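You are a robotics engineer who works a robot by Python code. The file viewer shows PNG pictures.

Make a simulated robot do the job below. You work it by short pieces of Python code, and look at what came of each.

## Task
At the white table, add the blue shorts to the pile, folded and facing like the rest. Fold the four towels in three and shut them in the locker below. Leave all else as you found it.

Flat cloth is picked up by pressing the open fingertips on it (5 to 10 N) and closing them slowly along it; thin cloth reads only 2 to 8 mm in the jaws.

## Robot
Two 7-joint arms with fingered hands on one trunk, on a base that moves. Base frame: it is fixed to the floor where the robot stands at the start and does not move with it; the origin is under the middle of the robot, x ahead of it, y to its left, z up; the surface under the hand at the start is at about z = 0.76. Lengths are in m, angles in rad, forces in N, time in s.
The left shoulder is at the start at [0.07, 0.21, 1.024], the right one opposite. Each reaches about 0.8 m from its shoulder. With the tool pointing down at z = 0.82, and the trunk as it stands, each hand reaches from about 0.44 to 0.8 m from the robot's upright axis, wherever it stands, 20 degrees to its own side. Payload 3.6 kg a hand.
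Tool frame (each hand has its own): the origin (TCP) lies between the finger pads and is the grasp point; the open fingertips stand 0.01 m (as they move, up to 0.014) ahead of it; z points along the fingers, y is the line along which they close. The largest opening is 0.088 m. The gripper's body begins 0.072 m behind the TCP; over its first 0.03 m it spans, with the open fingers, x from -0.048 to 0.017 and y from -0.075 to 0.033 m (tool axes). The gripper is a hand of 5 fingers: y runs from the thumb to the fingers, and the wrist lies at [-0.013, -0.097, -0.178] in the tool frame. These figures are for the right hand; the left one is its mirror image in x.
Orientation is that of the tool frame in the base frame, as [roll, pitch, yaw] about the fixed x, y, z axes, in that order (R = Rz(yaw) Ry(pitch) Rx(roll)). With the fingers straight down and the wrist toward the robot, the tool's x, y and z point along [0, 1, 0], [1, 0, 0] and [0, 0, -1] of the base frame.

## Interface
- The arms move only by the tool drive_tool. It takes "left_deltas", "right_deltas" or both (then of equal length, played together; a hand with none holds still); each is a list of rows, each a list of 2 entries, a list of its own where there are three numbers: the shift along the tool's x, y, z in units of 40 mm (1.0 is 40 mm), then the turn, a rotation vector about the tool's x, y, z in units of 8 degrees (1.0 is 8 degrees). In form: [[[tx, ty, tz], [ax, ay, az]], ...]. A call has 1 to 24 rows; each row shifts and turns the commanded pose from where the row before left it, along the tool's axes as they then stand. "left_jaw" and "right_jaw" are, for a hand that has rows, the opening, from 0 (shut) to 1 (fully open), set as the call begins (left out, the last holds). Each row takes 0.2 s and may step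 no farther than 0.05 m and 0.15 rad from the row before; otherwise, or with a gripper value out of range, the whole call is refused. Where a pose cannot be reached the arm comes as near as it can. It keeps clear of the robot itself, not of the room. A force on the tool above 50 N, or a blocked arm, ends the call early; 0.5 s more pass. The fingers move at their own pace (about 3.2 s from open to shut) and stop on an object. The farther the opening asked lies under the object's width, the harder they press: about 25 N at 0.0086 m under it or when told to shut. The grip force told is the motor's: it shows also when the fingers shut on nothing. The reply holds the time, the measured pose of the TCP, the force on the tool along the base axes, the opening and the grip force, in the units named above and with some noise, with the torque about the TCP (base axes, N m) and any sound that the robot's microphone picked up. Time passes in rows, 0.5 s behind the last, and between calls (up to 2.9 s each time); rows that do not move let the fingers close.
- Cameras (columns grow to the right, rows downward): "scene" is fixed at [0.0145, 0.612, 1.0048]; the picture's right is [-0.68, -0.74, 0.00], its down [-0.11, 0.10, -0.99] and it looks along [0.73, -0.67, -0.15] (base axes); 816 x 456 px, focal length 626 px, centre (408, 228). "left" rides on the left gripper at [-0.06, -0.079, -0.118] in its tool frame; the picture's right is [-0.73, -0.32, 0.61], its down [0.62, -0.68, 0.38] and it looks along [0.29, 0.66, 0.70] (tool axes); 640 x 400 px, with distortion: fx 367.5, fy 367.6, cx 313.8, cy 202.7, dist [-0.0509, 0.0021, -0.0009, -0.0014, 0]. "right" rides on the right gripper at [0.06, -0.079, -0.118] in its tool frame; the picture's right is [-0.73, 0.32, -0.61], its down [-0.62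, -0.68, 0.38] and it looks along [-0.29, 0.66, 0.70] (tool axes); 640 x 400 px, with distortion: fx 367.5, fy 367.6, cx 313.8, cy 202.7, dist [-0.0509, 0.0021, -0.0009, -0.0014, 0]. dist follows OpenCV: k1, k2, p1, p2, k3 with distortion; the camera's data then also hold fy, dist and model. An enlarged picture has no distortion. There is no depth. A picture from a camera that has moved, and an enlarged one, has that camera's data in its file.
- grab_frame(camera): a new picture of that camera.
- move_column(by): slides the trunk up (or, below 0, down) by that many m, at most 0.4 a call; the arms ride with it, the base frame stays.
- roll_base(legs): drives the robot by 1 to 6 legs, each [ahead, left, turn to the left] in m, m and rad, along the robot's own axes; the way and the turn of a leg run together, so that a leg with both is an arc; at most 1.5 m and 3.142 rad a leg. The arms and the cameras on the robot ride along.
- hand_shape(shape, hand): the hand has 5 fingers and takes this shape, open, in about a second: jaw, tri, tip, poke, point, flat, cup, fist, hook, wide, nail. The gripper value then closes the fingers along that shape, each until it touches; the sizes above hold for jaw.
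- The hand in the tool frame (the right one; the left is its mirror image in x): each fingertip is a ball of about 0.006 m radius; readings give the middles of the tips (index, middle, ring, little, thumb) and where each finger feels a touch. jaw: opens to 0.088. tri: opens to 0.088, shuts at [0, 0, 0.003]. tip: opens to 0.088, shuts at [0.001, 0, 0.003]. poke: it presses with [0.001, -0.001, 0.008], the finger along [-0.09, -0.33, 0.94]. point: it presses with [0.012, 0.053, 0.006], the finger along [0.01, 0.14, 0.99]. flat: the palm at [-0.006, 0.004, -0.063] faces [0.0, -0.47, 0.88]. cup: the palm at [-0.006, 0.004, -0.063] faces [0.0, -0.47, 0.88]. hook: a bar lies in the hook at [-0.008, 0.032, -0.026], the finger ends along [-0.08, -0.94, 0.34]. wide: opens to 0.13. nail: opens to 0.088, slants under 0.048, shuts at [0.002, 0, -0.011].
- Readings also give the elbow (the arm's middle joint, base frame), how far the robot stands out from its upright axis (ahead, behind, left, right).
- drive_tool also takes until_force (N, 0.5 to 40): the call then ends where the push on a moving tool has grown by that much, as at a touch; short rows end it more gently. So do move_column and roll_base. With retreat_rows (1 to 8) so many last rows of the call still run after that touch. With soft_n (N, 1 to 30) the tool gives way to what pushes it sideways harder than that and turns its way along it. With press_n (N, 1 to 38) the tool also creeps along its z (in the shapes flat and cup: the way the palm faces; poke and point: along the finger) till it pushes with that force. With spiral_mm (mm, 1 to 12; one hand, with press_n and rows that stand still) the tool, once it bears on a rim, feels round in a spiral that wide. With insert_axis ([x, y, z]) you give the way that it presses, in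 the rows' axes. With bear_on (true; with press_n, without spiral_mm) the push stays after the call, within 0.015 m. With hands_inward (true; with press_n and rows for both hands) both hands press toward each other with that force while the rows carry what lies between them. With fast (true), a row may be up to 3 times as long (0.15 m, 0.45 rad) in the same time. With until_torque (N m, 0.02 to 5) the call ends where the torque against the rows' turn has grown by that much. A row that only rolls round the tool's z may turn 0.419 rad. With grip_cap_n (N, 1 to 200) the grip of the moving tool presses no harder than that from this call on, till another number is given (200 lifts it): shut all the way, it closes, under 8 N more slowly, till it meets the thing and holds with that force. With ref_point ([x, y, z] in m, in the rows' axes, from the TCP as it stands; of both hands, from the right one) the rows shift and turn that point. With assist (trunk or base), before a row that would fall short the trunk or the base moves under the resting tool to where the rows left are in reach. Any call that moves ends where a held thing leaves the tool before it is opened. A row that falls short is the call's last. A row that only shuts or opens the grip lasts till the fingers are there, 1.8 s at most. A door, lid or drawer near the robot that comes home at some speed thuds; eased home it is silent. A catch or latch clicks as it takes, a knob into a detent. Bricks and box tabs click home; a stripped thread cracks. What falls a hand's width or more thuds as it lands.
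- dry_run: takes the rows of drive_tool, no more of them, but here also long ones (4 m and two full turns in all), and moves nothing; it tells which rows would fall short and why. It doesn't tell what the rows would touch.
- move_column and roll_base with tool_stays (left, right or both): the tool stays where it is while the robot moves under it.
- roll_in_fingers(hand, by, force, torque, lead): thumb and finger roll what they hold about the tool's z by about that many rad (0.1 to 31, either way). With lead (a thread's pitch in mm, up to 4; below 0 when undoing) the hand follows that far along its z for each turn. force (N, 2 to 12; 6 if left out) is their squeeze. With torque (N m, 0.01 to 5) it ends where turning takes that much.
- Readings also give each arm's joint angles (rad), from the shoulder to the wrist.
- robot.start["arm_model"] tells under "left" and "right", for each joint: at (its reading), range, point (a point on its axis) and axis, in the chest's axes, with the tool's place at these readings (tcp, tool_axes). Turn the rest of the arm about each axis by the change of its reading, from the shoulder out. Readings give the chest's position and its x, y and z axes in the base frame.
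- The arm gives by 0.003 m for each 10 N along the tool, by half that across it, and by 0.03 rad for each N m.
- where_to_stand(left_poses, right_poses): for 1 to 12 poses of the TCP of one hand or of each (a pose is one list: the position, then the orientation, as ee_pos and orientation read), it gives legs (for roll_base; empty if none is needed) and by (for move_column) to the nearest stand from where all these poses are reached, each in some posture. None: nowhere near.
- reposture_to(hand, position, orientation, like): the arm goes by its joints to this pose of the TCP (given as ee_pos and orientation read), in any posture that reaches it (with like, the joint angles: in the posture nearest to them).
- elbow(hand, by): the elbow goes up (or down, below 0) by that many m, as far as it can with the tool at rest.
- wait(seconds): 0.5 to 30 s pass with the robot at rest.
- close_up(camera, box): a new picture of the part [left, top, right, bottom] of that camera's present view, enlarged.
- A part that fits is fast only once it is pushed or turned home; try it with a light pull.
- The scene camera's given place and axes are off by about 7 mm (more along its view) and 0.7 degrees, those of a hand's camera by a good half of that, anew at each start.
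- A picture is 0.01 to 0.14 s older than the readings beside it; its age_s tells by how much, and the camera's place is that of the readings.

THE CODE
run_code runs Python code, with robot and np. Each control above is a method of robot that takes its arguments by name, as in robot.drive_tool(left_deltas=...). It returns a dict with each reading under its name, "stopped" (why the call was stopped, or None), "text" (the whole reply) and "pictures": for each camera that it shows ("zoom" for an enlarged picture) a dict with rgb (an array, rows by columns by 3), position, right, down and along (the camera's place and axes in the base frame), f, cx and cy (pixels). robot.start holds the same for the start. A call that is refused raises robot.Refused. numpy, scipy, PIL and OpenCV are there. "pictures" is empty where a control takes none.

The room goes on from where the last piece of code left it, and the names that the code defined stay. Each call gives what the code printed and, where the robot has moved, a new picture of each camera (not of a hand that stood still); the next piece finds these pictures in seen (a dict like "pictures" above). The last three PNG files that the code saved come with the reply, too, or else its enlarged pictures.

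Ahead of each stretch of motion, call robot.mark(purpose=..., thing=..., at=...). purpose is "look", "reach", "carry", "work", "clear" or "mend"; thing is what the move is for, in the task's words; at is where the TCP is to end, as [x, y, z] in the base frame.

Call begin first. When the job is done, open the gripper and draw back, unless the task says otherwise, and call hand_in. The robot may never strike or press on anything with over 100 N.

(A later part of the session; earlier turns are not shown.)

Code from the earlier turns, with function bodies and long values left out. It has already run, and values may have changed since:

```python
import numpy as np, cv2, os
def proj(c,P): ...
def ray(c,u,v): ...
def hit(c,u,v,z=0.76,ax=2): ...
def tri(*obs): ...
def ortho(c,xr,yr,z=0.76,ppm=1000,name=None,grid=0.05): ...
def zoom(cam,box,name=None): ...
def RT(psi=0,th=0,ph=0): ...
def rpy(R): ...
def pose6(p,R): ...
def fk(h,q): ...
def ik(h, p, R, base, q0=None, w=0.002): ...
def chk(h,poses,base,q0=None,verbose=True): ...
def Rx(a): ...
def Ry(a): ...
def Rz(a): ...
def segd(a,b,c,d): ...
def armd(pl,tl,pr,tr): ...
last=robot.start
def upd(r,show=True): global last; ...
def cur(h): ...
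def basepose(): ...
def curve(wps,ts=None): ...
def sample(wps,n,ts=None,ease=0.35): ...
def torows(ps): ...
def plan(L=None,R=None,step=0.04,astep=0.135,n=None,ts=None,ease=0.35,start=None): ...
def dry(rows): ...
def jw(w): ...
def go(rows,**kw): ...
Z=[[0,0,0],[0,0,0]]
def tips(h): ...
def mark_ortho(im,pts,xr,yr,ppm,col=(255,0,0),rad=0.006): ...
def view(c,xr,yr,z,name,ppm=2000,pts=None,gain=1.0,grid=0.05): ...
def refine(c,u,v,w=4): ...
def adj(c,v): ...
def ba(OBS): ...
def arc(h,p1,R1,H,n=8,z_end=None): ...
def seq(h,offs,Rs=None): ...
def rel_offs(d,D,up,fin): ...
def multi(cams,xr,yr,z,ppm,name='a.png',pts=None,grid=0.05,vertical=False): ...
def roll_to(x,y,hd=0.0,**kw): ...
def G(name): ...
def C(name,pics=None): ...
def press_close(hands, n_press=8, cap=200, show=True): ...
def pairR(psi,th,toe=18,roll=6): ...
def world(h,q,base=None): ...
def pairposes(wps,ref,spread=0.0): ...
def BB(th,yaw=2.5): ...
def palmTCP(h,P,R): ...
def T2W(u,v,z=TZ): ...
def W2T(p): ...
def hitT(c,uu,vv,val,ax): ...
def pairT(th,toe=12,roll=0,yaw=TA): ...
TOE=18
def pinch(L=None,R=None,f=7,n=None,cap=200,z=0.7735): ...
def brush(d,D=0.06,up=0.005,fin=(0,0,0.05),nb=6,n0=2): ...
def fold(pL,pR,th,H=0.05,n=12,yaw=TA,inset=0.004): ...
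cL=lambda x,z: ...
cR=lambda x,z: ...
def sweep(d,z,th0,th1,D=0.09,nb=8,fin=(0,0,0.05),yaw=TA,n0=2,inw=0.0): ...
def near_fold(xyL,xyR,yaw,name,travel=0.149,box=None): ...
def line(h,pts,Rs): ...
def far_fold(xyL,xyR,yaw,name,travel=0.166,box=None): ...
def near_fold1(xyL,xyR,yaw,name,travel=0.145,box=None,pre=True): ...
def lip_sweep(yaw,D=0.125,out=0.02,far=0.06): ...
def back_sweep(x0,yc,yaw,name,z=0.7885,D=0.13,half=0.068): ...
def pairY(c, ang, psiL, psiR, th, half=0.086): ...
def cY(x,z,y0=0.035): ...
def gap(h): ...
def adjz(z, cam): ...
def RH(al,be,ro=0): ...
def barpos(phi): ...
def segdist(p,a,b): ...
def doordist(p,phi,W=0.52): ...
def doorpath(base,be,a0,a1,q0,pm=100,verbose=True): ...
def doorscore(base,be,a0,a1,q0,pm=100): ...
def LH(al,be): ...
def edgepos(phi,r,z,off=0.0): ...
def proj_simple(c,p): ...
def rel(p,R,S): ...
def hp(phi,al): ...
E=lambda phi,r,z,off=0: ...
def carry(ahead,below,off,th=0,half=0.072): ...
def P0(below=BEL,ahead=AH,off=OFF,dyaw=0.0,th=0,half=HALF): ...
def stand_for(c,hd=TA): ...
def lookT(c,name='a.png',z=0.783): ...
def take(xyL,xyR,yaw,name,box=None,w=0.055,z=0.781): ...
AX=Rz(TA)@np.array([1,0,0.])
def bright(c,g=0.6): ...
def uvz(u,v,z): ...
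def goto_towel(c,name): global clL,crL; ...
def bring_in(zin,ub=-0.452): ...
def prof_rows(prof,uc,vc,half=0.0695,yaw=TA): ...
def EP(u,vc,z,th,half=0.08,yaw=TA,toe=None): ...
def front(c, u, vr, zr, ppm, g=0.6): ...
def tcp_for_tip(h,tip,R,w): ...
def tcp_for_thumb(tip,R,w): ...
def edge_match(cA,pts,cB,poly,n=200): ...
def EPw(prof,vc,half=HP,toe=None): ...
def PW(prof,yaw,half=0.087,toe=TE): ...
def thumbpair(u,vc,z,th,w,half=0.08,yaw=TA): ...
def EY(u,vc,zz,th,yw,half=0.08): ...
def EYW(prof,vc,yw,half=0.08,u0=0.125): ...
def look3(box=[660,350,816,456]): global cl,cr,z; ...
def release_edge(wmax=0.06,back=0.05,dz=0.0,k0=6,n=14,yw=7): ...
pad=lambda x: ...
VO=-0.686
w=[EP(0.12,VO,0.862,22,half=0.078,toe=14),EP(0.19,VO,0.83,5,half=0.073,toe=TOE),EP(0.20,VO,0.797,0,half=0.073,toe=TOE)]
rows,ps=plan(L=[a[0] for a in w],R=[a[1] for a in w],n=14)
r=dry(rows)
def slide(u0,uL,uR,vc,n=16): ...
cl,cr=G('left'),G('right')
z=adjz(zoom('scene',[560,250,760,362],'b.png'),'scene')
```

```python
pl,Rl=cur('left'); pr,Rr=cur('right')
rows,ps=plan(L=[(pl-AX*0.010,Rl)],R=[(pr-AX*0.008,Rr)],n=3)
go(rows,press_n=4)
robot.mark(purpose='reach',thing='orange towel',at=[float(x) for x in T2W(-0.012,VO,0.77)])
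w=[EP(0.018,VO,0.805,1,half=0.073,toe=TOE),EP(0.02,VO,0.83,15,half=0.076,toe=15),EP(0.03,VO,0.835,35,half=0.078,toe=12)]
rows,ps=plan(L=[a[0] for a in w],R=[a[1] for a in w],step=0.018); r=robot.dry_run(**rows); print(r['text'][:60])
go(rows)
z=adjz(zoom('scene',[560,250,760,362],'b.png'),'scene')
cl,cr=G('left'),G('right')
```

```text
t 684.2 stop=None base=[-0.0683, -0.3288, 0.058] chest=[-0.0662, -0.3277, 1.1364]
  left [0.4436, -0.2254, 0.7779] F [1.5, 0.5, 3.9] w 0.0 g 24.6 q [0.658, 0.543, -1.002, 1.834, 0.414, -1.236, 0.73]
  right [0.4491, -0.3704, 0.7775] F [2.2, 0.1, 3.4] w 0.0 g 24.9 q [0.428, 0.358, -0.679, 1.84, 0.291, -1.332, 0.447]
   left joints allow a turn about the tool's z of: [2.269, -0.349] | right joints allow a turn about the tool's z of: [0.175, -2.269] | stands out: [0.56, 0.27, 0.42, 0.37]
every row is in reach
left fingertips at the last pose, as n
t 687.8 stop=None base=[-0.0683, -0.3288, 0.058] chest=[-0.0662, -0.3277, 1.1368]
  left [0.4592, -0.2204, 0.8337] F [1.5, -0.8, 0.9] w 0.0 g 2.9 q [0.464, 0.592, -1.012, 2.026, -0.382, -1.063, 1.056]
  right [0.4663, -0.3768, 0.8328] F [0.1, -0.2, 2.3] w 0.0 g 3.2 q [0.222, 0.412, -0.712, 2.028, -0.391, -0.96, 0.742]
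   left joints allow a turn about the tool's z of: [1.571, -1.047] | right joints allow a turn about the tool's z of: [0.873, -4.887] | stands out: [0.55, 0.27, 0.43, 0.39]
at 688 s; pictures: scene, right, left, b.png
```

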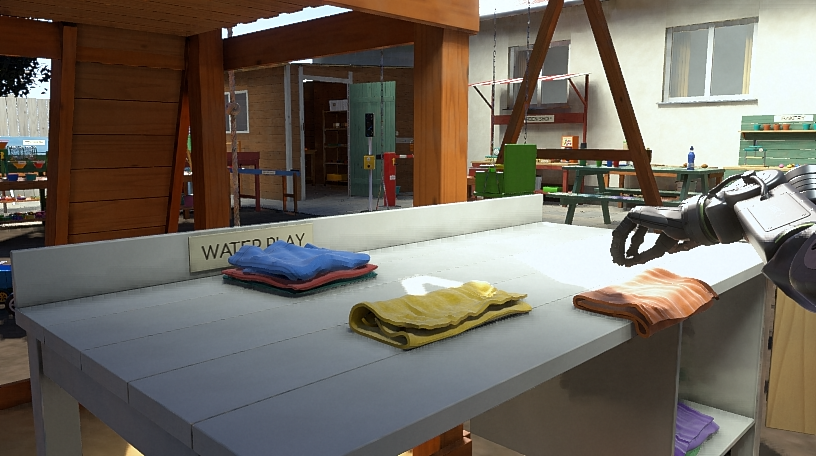

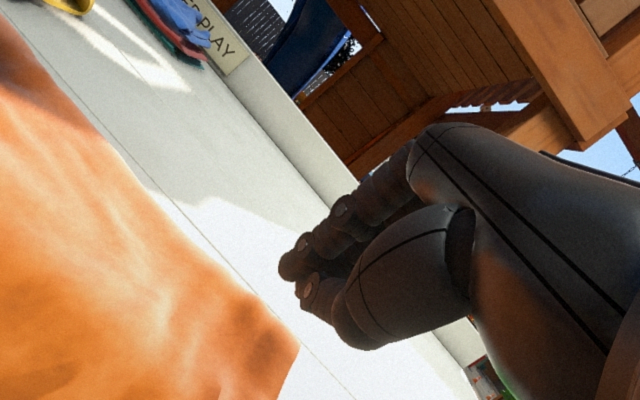

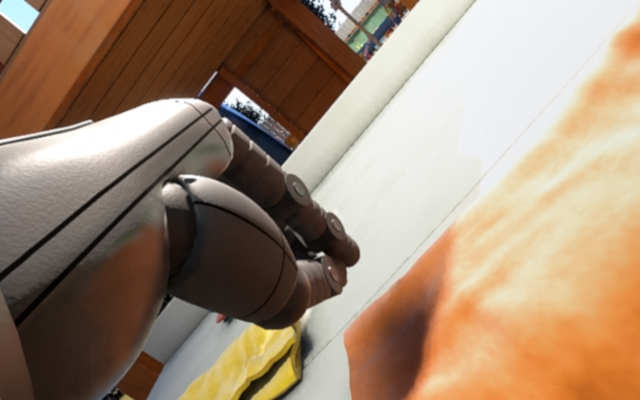

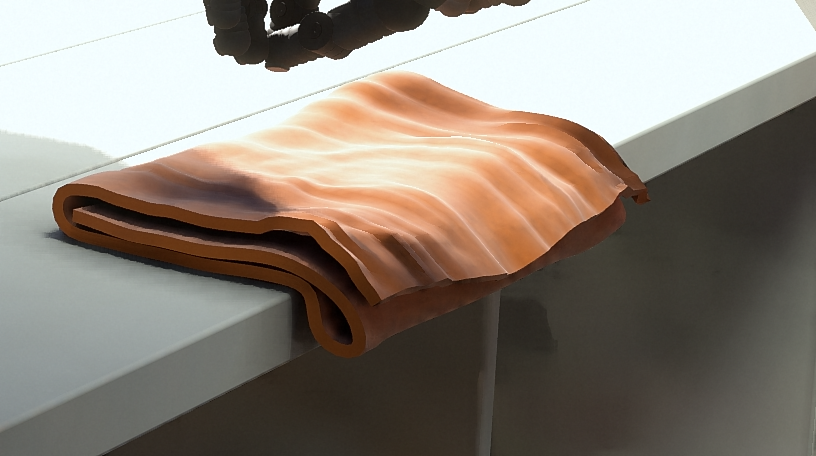

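```python
for n,(a,b) in dict(edge=(288,290),edgebot=(290,352),foldin=(306,320),foldbottom=(345,357),foldout=(366,338),flap=(374,304),top=(305,220),far=(52,212)).items():
    print(n,hitT(z,a,b,-0.566,1).round(3))
for n,(a,b) in dict(foldR=(624,215),flapR=(648,200)).items():
    print(n,hitT(z,a,b,-0.803,1).round(3))
print([hitT(z,a,b,-0.015,0).round(3).tolist() for a,b in [(400,335),(450,312),(500,289),(560,262),(610,235)]])
print('far R',hitT(cr,299,346,0.785,2).round(3),'far L',hitT(cl,345,334,0.777,2).round(3))
upd(robot.roll_base(legs=[[-0.115,0.0,0.0]]),False)
print(W2T(cur('left')[0]).round(3),W2T(cur('right')[0]).round(3))
w=[EP(-0.075,VO,0.79,55),thumbpair(-0.075,VO,0.712,70,0.08)]
rows,ps=plan(L=[a[0] for a in w],R=[a[1] for a in w],step=0.02,astep=0.08); r=dry(rows)
```

```text
edge [ 0.006 -0.566  0.757]
edgebot [ 0.005 -0.566  0.736]
foldin [-0.    -0.566  0.748]
foldbottom [-0.014 -0.566  0.739]
foldout [-0.021 -0.566  0.747]
flap [-0.023 -0.566  0.759]
top [ 0.002 -0.566  0.782]
far [ 0.095 -0.566  0.768]
foldR [-0.022 -0.803  0.743]
flapR [-0.03  -0.803  0.75 ]
[[-0.015, -0.608, 0.737], [-0.015, -0.65, 0.736], [-0.015, -0.696, 0.734], [-0.015, -0.755, 0.732], [-0.015, -0.809, 0.732]]
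far R [ 0.074 -0.811  0.785] far L [ 0.093 -0.566  0.777]
[-0.083 -0.608  0.833] [-0.084 -0.764  0.833]
dry 10 every row is in reach
left fingertips at the last pose, as now bent (base frame): [[0.369, -0.231, 0.755], [0.37, -0.214, 0.758], [0.366, -0.201, 0.761], [0.358, -0.189, 0.768], [0.364, -0.222, 0.753]]
right fingertips at the last pose, as now bent (base frame): [[0.377, -0.376, 0.754], [0.381, -0.392, 0.757], [0.378, -0.405, 0.761], [0.371, -0.418, 0.768], [0.374, -0.386, 0.753]]
at 690 s; pictures: scene, right, left
```

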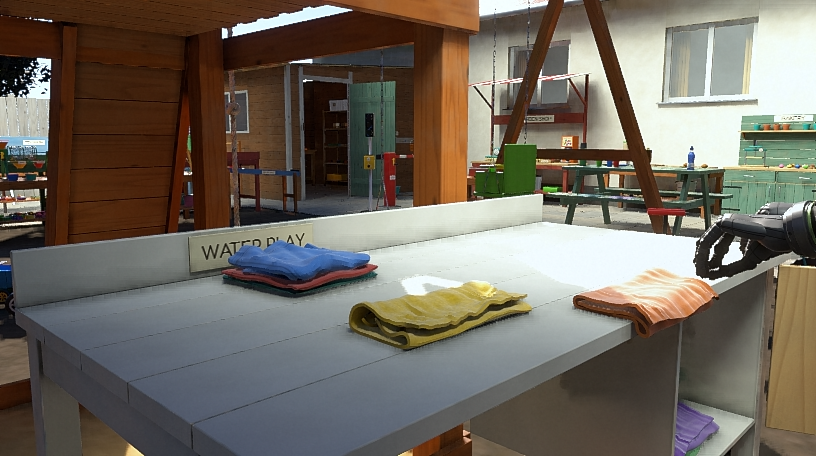

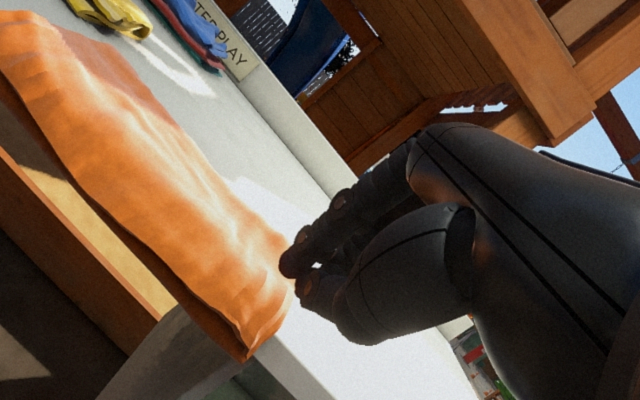

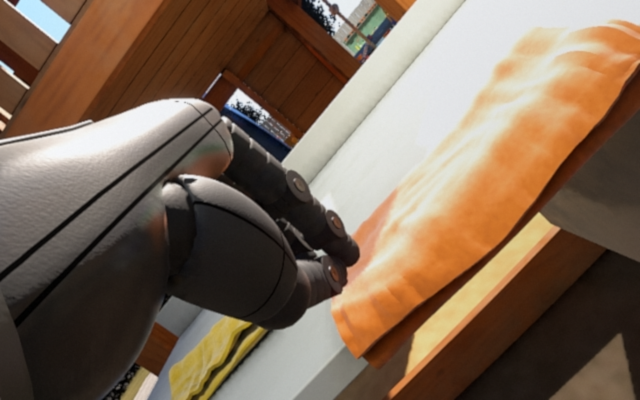

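```python
VO=-0.688
def edge_reach(vc,half=0.087,ut=-0.018,zt=0.723):
    w=[EP(-0.078,vc,0.79,55,half=half),thumbpair(-0.072,vc,0.714,70,0.08,half=half),thumbpair(-0.042,vc,0.716,74,0.08,half=half),thumbpair(ut,vc,zt,75,0.08,half=half)]
    rows,ps=plan(L=[a[0] for a in w],R=[a[1] for a in w],n=20); r=robot.dry_run(**rows); print(r['text'][:80])
    if 'every row' in r['text']:
        go(rows,left_jaw=jw(0.08),right_jaw=jw(0.08))
        for h in ('left','right'): print(h,np.array([W2T(t) for t in tips(h)]).round(3)[[0,4]].tolist())
edge_reach(VO)
look3([560,250,760,362])
```

```text
every row is in reach
left fingertips at the last pose, as now bent (base frame)
t 694.4 stop=None base=[-0.1792, -0.3347, 0.056] chest=[-0.1799, -0.3341, 1.1369]
  left [0.4182, -0.216, 0.7672] F [2.3, -1.8, 1.0] w 0.0808 g 0.0 q [0.469, 0.304, -1.134, 1.086, -1.805, -1.047, 2.279]
  right [0.4284, -0.3894, 0.7673] F [0.0, -0.3, 4.6] w 0.0808 g 0.1 q [0.335, 0.225, -0.827, 1.087, -2.114, -0.894, 2.356]
   left joints allow a turn about the tool's z of: [1.222, -1.571] | right joints allow a turn about the tool's z of: [1.222, -4.014] | stands out: [0.63, 0.27, 0.36, 0.34]
left [[0.005, -0.614, 0.807], [-0.019, -0.594, 0.722]]
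right [[0.006, -0.762, 0.808], [-0.019, -0.783, 0.723]]
left 0.0791 [-0.009 -0.601  0.767] [-0.398 -0.409  0.875]
right 0.0788 [-0.009 -0.775  0.767] [-0.427 -0.944  0.857]
at 694 s; pictures: scene, right, left, a.png, b.png
```

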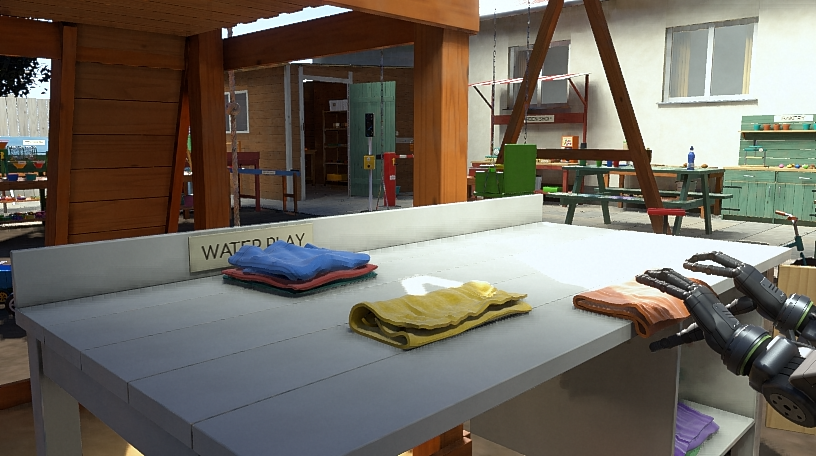

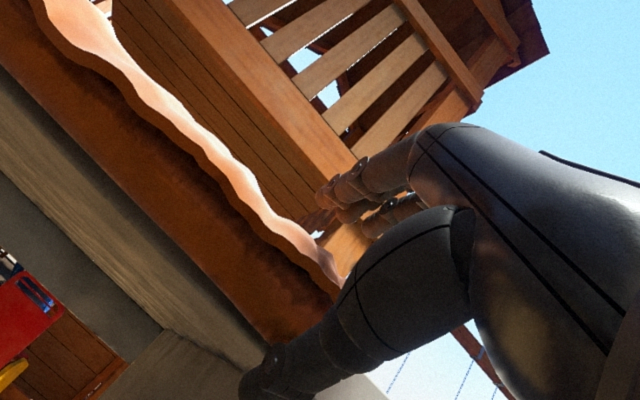

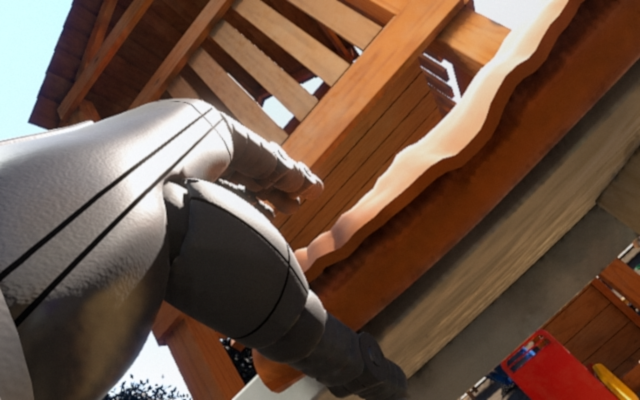

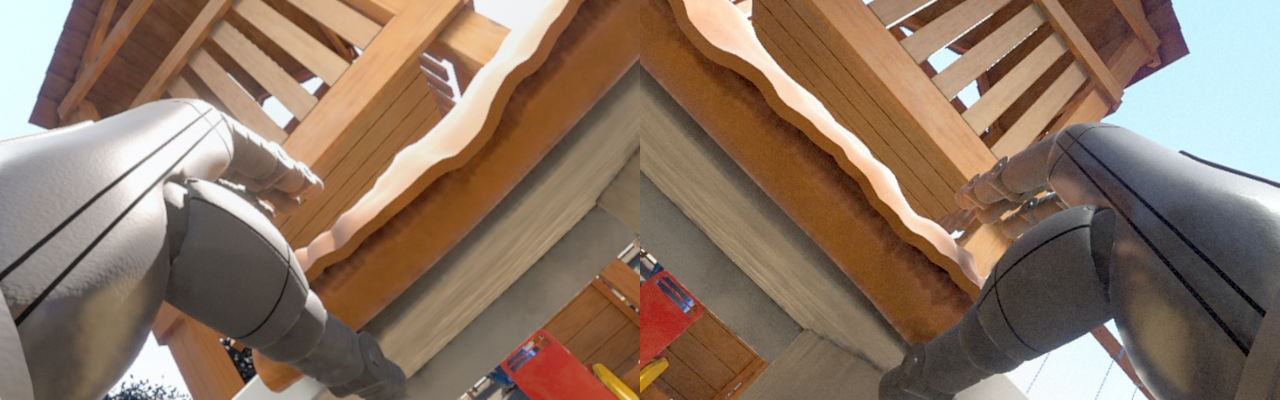

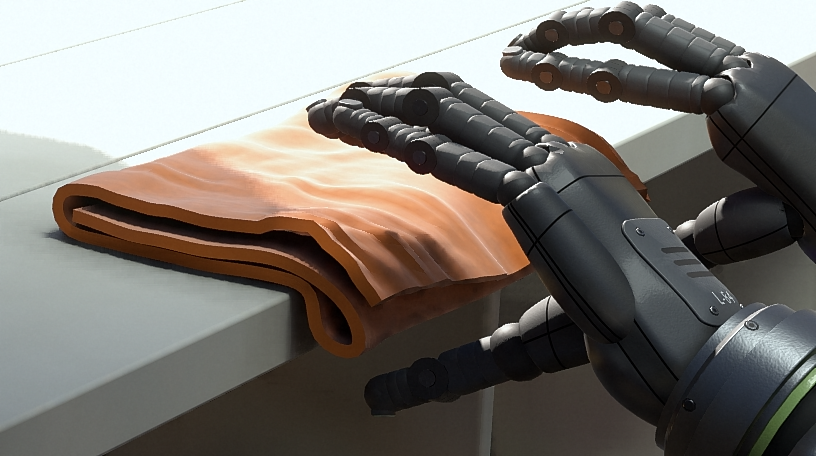

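```python
def edge_close():
    rows={}
    for h in ('left','right'):
        p,R=cur(h); ps=[(p,R)]
        for k in range(1,15):
            s=np.clip((k-4)/6,0,1); ps.append((p-AX*0.003*s+np.array([0,0,0.005*s]),R))
        rows[h+'_deltas']=torows(ps)
    go(rows,left_jaw=0,right_jaw=0)
    for h in ('left','right'): print(h,gap(h),np.array([W2T(t) for t in tips(h)]).round(3).tolist())
edge_close(); look3([560,250,760,362])
```

```text
t 700.5 stop=None base=[-0.1792, -0.3347, 0.056] chest=[-0.1801, -0.334, 1.1369]
  left [0.4157, -0.2162, 0.7719] F [2.2, -1.9, 1.7] w 0.0 g 25.0 q [0.461, 0.319, -1.127, 1.124, -1.796, -1.037, 2.253]
  right [0.4256, -0.3896, 0.7726] F [0.9, 0.0, 4.5] w 0.0223 g 24.9 q [0.321, 0.237, -0.819, 1.131, -2.103, -0.878, 2.33]
   left_mean force: [2.15, -1.71, 1.39] | right_mean force: [0.82, -0.27, 4.53] | left joints allow a turn about the tool's z of: [1.222, -1.745] | right joints allow a turn about the tool's z of: [1.222, -4.014] | stands out: [0.62, 0.27, 0.36, 0.34]
left 0.0044550903978069975 [[-0.002, -0.611, 0.795], [-0.0, -0.593, 0.783], [-0.008, -0.58, 0.783], [-0.018, -0.568, 0.788], [-0.011, -0.61, 0.782]]
right 0.006034688796871433 [[0.001, -0.766, 0.796], [-0.001, -0.782, 0.784], [-0.006, -0.794, 0.794], [-0.014, -0.807, 0.801], [-0.013, -0.771, 0.774]]
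left 0.0045 [-0.012 -0.601  0.772] [-0.401 -0.404  0.874]
right 0.006 [-0.012 -0.775  0.773] [-0.432 -0.947  0.856]
at 701 s; pictures: scene, right, left, a.png, b.png
```

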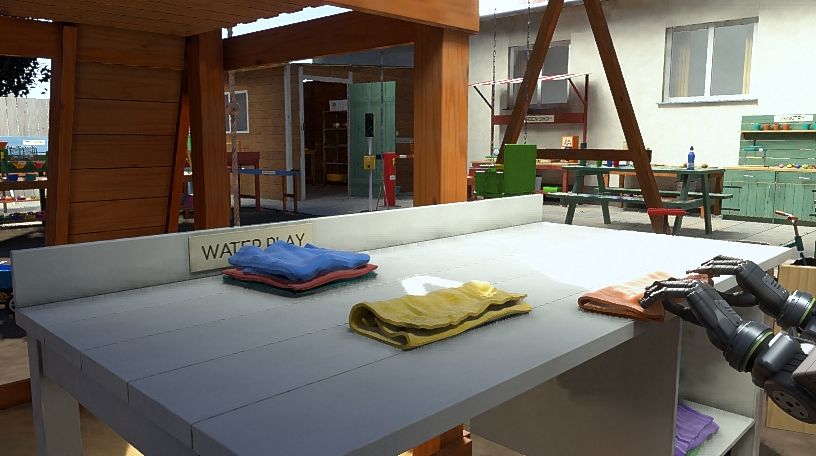

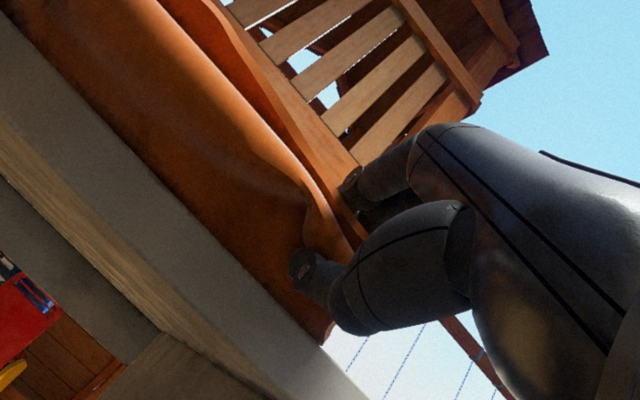

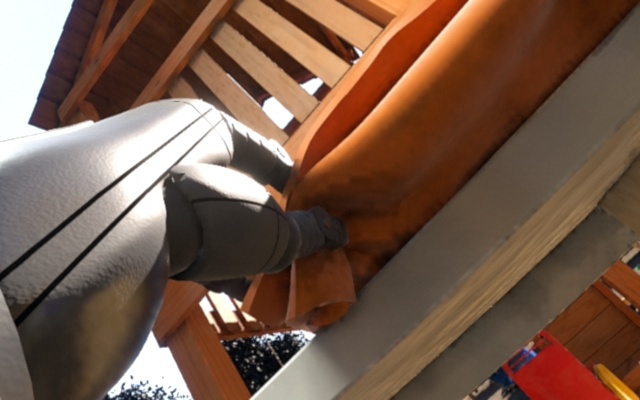

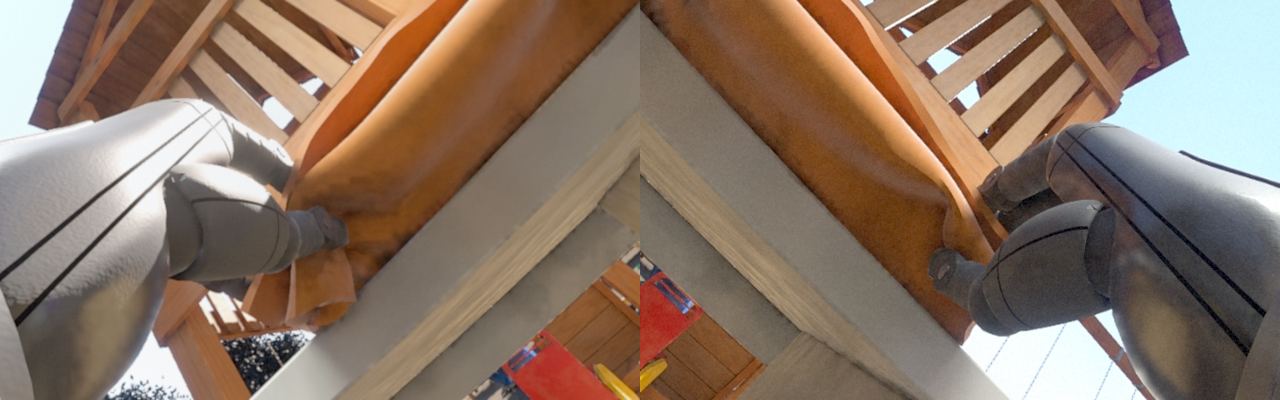

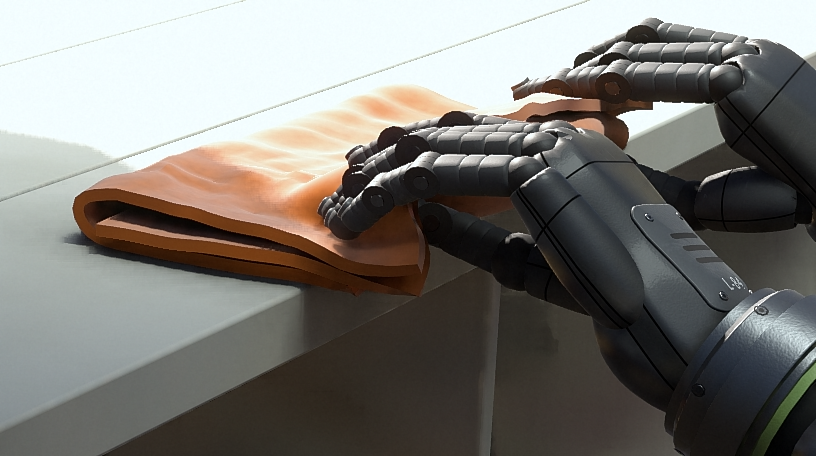

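```python
def edge_lift(vc,half=0.087):
    W=EPw([(-0.014,0.797,72),(-0.018,0.845,63),(-0.04,0.885,54),(-0.085,0.885,48)],vc,half=half)
    rows,ps=plan(**W,step=0.018,astep=0.07); r=robot.dry_run(**rows); print(r['text'][:60])
    if 'every row' in r['text']: go(rows)
robot.mark(purpose='carry',thing='orange towel',at=[float(x) for x in T2W(0.09,-1.08,0.425)])
edge_lift(VO); look3([580,190,816,322])
for h in ('left','right'): print(h,np.array(last[h+'_fingertips']).round(3).tolist())
```

```text
every row is in reach
left fingertips at the last pose, as n
t 703.8 stop=None base=[-0.1792, -0.3347, 0.056] chest=[-0.1805, -0.334, 1.1366]
  left [0.3423, -0.2193, 0.8857] F [2.1, -2.0, 0.7] w 0.0 g 25.0 q [0.349, 0.578, -0.915, 2.112, -0.663, -1.009, 1.103]
  right [0.3519, -0.3934, 0.8843] F [-0.2, -0.2, 3.4] w 0.0221 g 25.0 q [0.12, 0.377, -0.628, 2.112, -0.632, -0.824, 0.801]
   left joints allow a turn about the tool's z of: [4.538, -1.222] | right joints allow a turn about the tool's z of: [0.698, -4.538] | stands out: [0.56, 0.27, 0.43, 0.38]
left 0.0049 [-0.085 -0.6    0.886] [-0.437 -0.327  0.89 ]
right 0.0076 [-0.085 -0.775  0.884] [-0.488 -0.993  0.85 ]
left [[-0.004, 0.027, 0.005], [0.01, -0.0, 0.004], [0.024, 0.007, 0.0], [0.036, 0.008, -0.01], [-0.01, 0.013, -0.003]]
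right [[0.005, 0.027, 0.006], [-0.009, 0.012, 0.007], [-0.023, 0.018, 0.0], [-0.036, 0.021, -0.009], [0.005, 0.001, -0.002]]
at 704 s; pictures: scene, right, left, a.png, b.png
```

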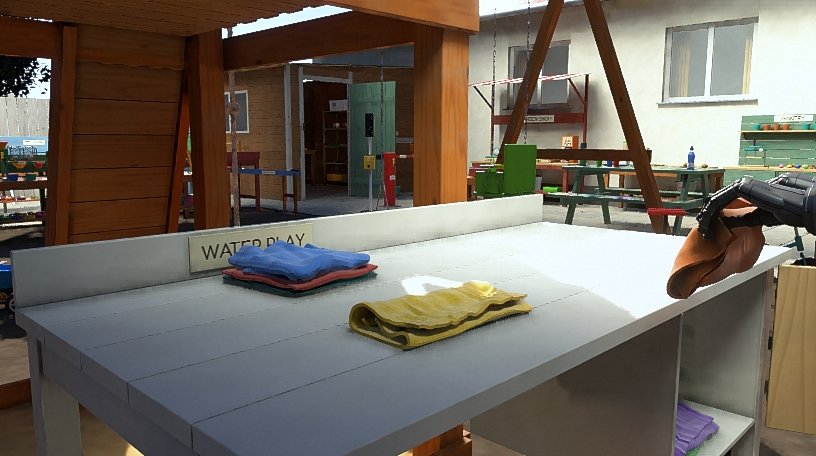

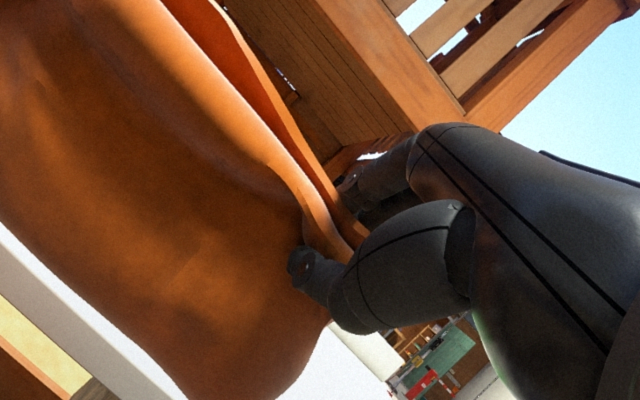

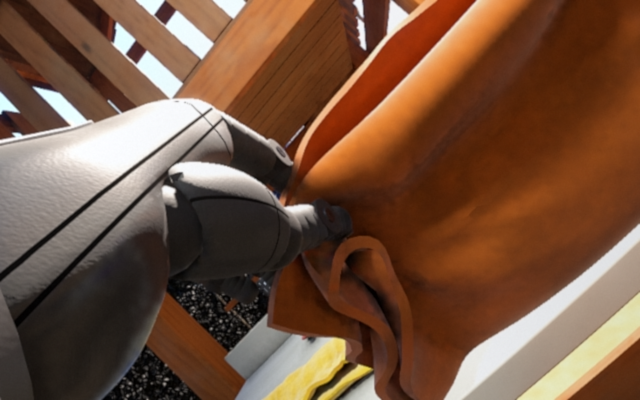

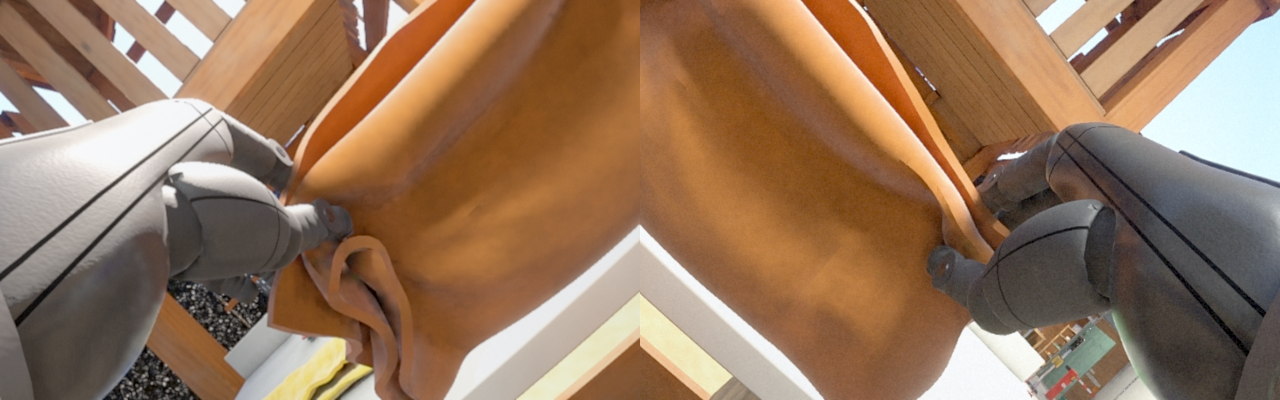

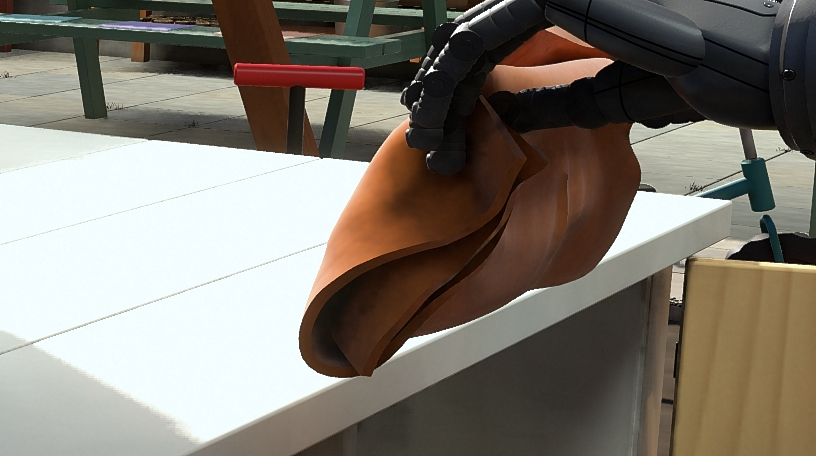

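```python
upd(robot.roll_base(legs=[[-0.003,-0.30,0.0]]),False)
b=last['robot x, y, heading']; print('base',W2T([b[0],b[1],0]).round(3),b[2],[round(gap(h),4) for h in ('left','right')],last['stopped'])
upd(robot.elbow(hand='right',by=-0.03),False); print('elbow',W2T(last['right_elbow']).round(3),last['stands out'])
if max(W2T(cur(h)[0])[0] for h in ('left','right'))<-0.078 and last['stopped'] is None:
    upd(robot.move_column(by=-0.345))
look3()
```

```text
base [-0.621 -0.987  0.   ] 0.055 [0.0049, 0.0065] None
elbow [-0.517 -1.252  0.836] [0.56, 0.27, 0.43, 0.33]
t 712.7 stop=None base=[-0.1707, -0.6349, 0.055] chest=[-0.1676, -0.633, 0.7917]
  left [0.3554, -0.5186, 0.5421] F [2.0, -1.9, 1.4] w 0.0 g 25.1 q [0.351, 0.578, -0.913, 2.114, -0.66, -1.011, 1.1]
  right [0.3649, -0.693, 0.5408] F [-0.6, 0.3, 2.8] w 0.0221 g 24.3 q [0.019, 0.22, -0.482, 2.115, -0.562, -0.716, 0.567]
   stands out: [0.56, 0.27, 0.43, 0.33]
left 0.0049 [-0.089 -0.9    0.542] [-0.44  -0.627  0.545]
right 0.0065 [-0.089 -1.075  0.541] [-0.518 -1.249  0.49 ]
at 713 s; pictures: scene, right, left, a.png, b.png
```

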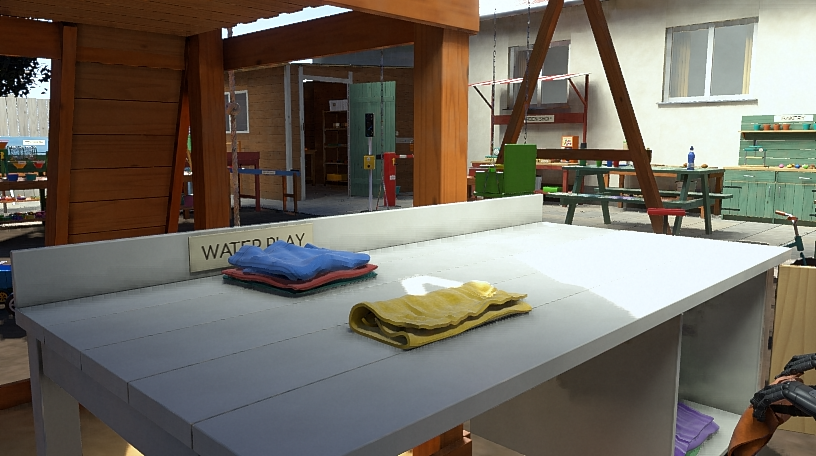

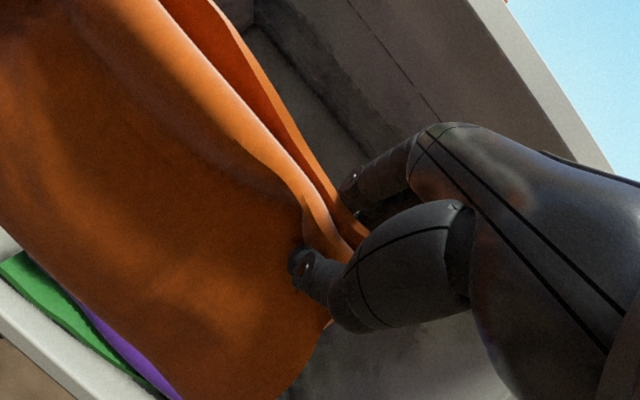

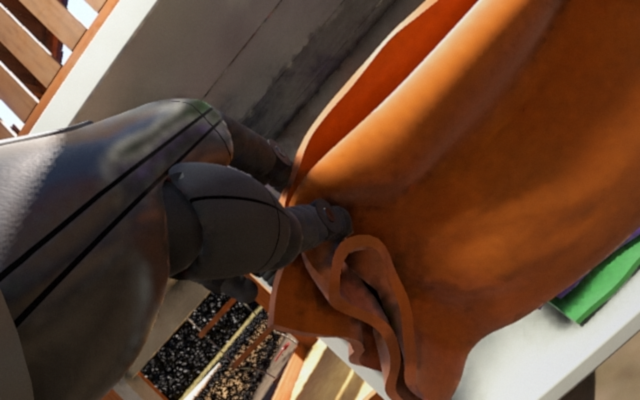

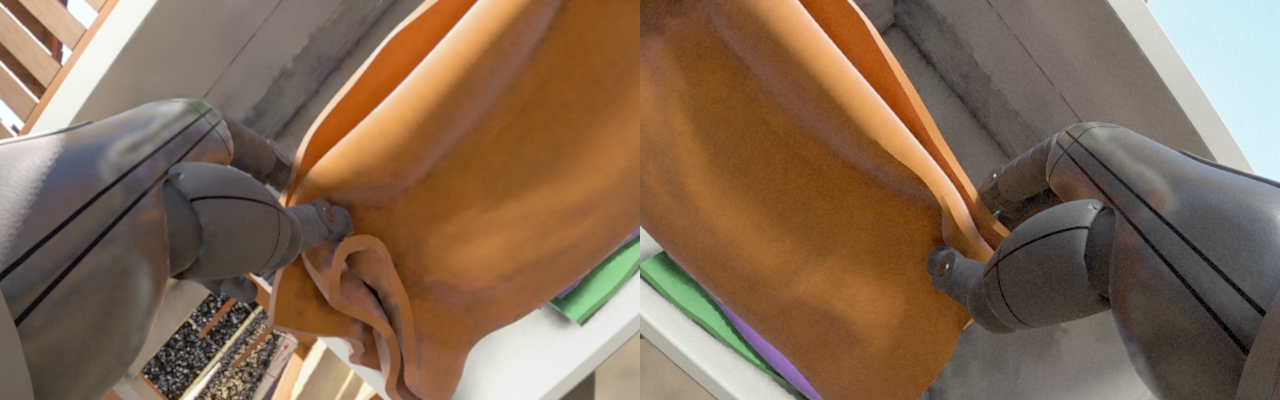

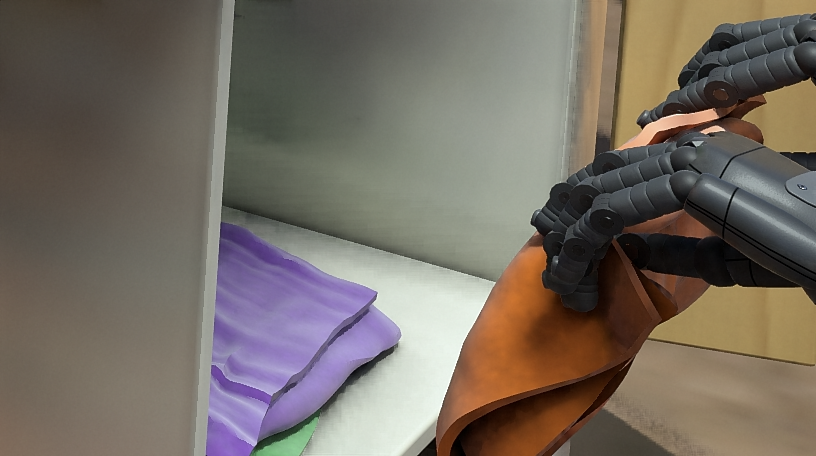

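```python
HO=0.087
a=EY(-0.035,-1.035,0.548,49,1.5,HO); b=EY(0.05,-1.062,0.548,50,3,HO)
rows,ps=plan(L=[a[0],b[0]],R=[a[1],b[1]],step=0.025); r=robot.dry_run(**rows); print(r['text'][:60])
if 'every row' in r['text']:
    go(rows); e=W2T(last['right_elbow']); print(e.round(3),last['stands out'])
    if e[1]>-1.31: upd(robot.roll_base(legs=[[0.068,-0.008,0.0]]))
look3()
```

```text
every row is in reach
left fingertips at the last pose, as n
t 715.3 stop=None base=[-0.1707, -0.6349, 0.055] chest=[-0.1667, -0.6335, 0.7921]
  left [0.4943, -0.5869, 0.5466] F [1.9, -1.5, 0.8] w 0.0 g 25.3 q [0.66, 0.194, -0.93, 1.489, -0.707, -0.867, 1.148]
  right [0.5129, -0.7595, 0.5464] F [0.2, -0.3, 3.4] w 0.0221 g 25.1 q [0.417, 0.375, -0.435, 1.62, -0.213, -0.433, 0.564]
   left joints allow a turn about the tool's z of: [1.571, -0.873] | right joints allow a turn about the tool's z of: [0.524, -5.411] | stands out: [0.7, 0.27, 0.32, 0.38]
[-0.408 -1.296  0.538] [0.7, 0.27, 0.32, 0.38]
t 716.7 stop=None base=[-0.1027, -0.6389, 0.056] chest=[-0.0983, -0.6374, 0.792]
  left [0.5629, -0.5906, 0.5463] F [1.8, -1.4, 1.1] w 0.0 g 25.4 q [0.658, 0.188, -0.927, 1.487, -0.707, -0.874, 1.148]
  right [0.5817, -0.7624, 0.5463] F [0.2, 0.1, 3.2] w 0.0221 g 25.4 q [0.419, 0.372, -0.435, 1.616, -0.215, -0.433, 0.562]
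   stands out: [0.7, 0.27, 0.32, 0.38]
left 0.0049 [ 0.114 -0.984  0.546] [-0.28  -0.749  0.561]
right 0.0065 [ 0.123 -1.156  0.546] [-0.339 -1.303  0.538]
at 717 s; pictures: scene, right, left, a.png, b.png
```

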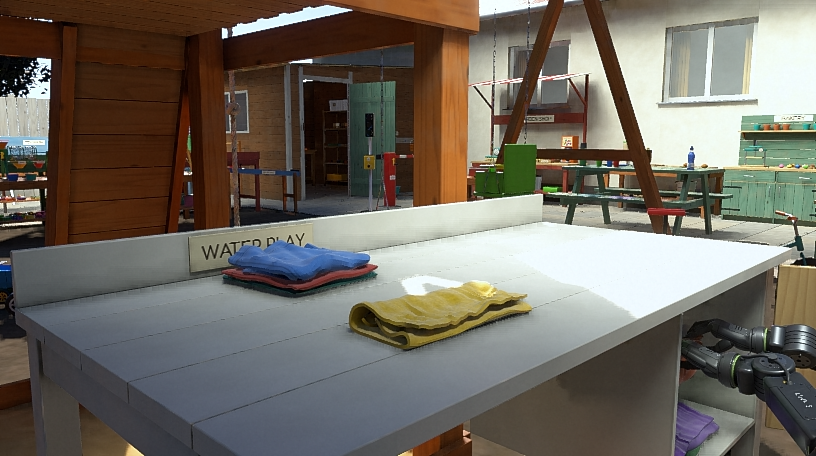

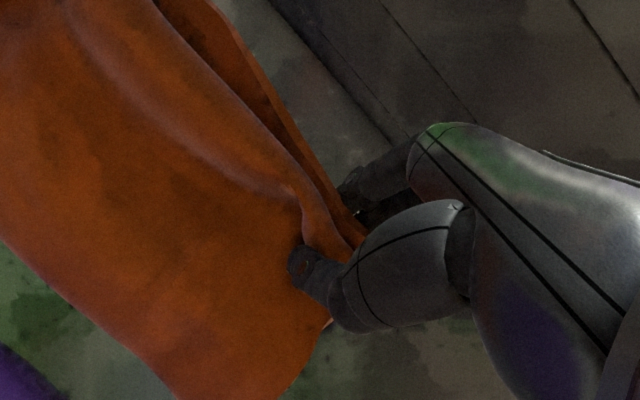

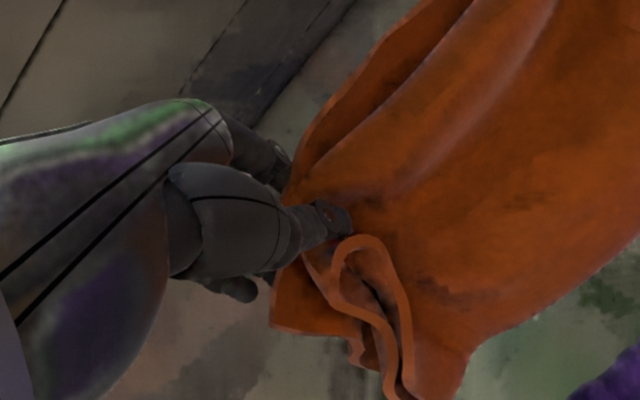

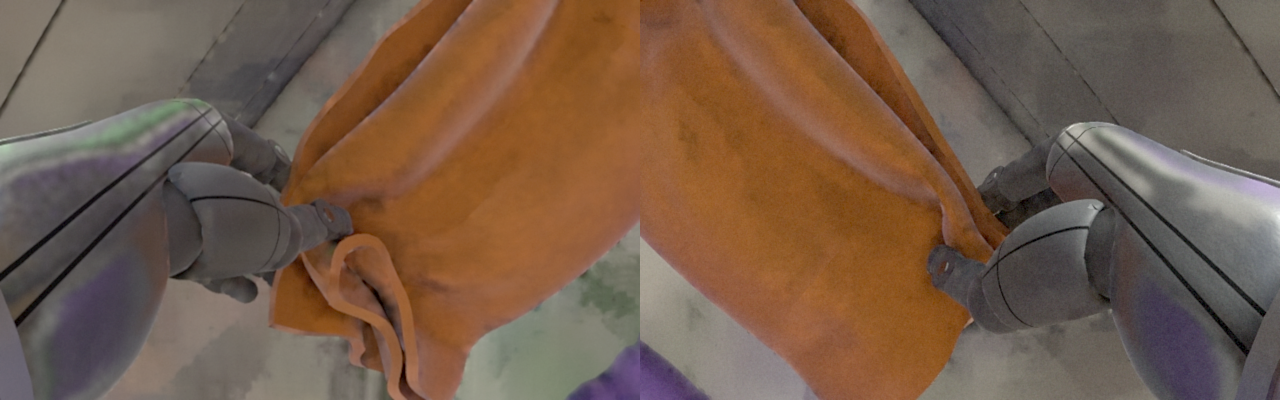

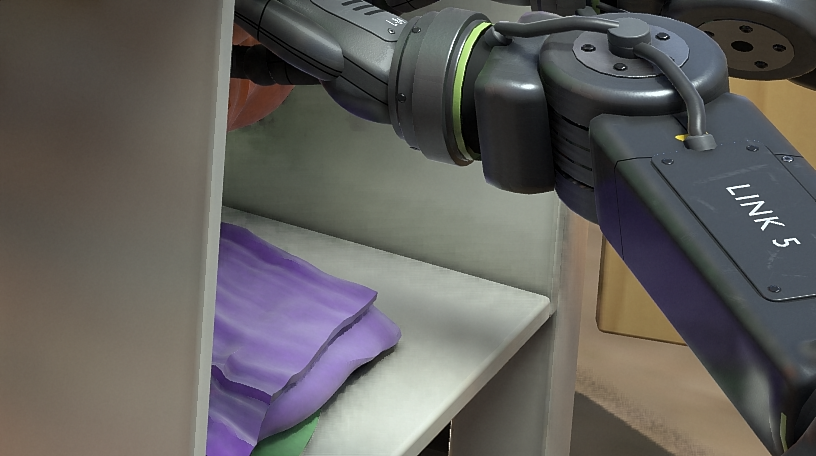

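```python
print([hitT(cl,a,b,0.404,2).round(3).tolist() for a,b in [(570,398),(605,372),(638,345)]],[hitT(cr,a,b,0.404,2).round(3).tolist() for a,b in [(2,345),(35,370),(65,398)]])
for c,pp in ((cl,[(480,338),(540,305),(600,262),(638,230)]),(cr,[(2,242),(60,290),(120,342),(175,395)])):
    for a,b in pp: print([hitT(c,a,b,zz,2).round(3).tolist() for zz in (0.475,0.465,0.455)])
prof=[(0.152,0.535,54),(0.166,0.505,58),(0.158,0.483,60)]
rows,ps=plan(**EYW(prof,-1.072,3,half=HO),step=0.012); r=dry(rows)
```

```text
[[0.172, -1.004, 0.404], [0.171, -1.026, 0.404], [0.172, -1.047, 0.404]] [[0.173, -1.089, 0.404], [0.176, -1.109, 0.404], [0.176, -1.131, 0.404]]
[[0.14, -1.001, 0.475], [0.16, -0.997, 0.465], [0.18, -0.993, 0.455]]
[[0.128, -1.029, 0.475], [0.147, -1.029, 0.465], [0.166, -1.028, 0.455]]
[[0.123, -1.056, 0.475], [0.142, -1.059, 0.465], [0.16, -1.061, 0.455]]
[[0.122, -1.072, 0.475], [0.14, -1.077, 0.465], [0.159, -1.082, 0.455]]
[[0.115, -1.072, 0.475], [0.132, -1.066, 0.465], [0.15, -1.06, 0.455]]
[[0.119, -1.097, 0.475], [0.137, -1.094, 0.465], [0.155, -1.091, 0.455]]
[[0.122, -1.126, 0.475], [0.14, -1.127, 0.465], [0.159, -1.128, 0.455]]
[[0.121, -1.156, 0.475], [0.139, -1.161, 0.465], [0.158, -1.165, 0.455]]
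dry 10 every row is in reach
left fingertips at the last pose, as now bent (base frame): [[0.619, -0.595, 0.504], [0.605, -0.579, 0.482], [0.605, -0.566, 0.493], [0.597, -0.555, 0.501], [0.607, -0.6, 0.494]]
right fingertips at the last pose, as now bent (base frame): [[0.638, -0.75, 0.503], [0.634, -0.767, 0.492], [0.634, -0.779, 0.503], [0.629, -0.793, 0.512], [0.62, -0.756, 0.486]]
at 717 s; pictures: scene
```

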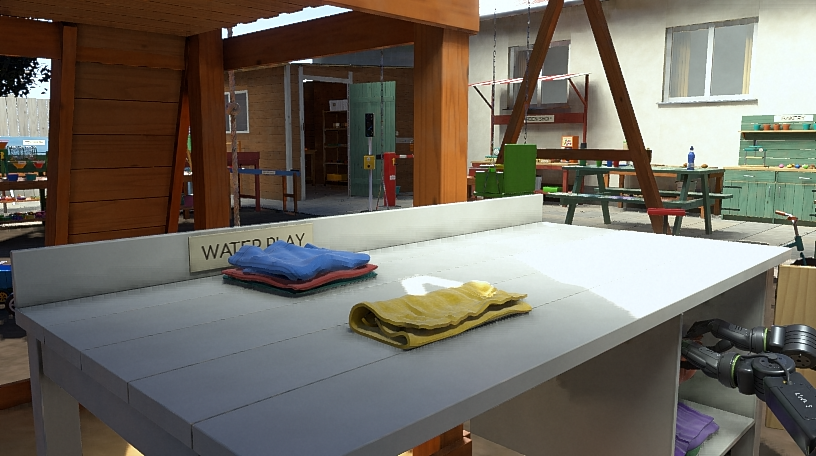

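```python
prof=[(0.150,0.535,54),(0.163,0.505,58),(0.154,0.483,60),(0.130,0.466,60)]
rows,ps=plan(**EYW(prof,-1.072,3,half=HO),step=0.012)
go(rows); look3()
```

```text
t 720.5 stop=None base=[-0.1025, -0.6389, 0.056] chest=[-0.0983, -0.6373, 0.7921]
  left [0.5747, -0.5913, 0.466] F [2.4, -1.6, 1.2] w 0.0 g 24.7 q [0.618, 0.093, -1.002, 1.068, -1.356, -0.778, 1.798]
  right [0.5935, -0.764, 0.4666] F [-0.3, 0.2, 3.5] w 0.0223 g 24.8 q [0.328, 0.051, -0.093, 1.227, -0.49, 0.164, 0.422]
   left joints allow a turn about the tool's z of: [1.92, -0.873] | right joints allow a turn about the tool's z of: [0.175, -5.061] | stands out: [0.71, 0.27, 0.29, 0.27]
left 0.0041 [ 0.126 -0.985  0.466] [-0.29  -0.779  0.55 ]
right 0.007 [ 0.135 -1.158  0.467] [-0.355 -1.216  0.511]
at 721 s; pictures: scene, right, left, a.png, b.png
```

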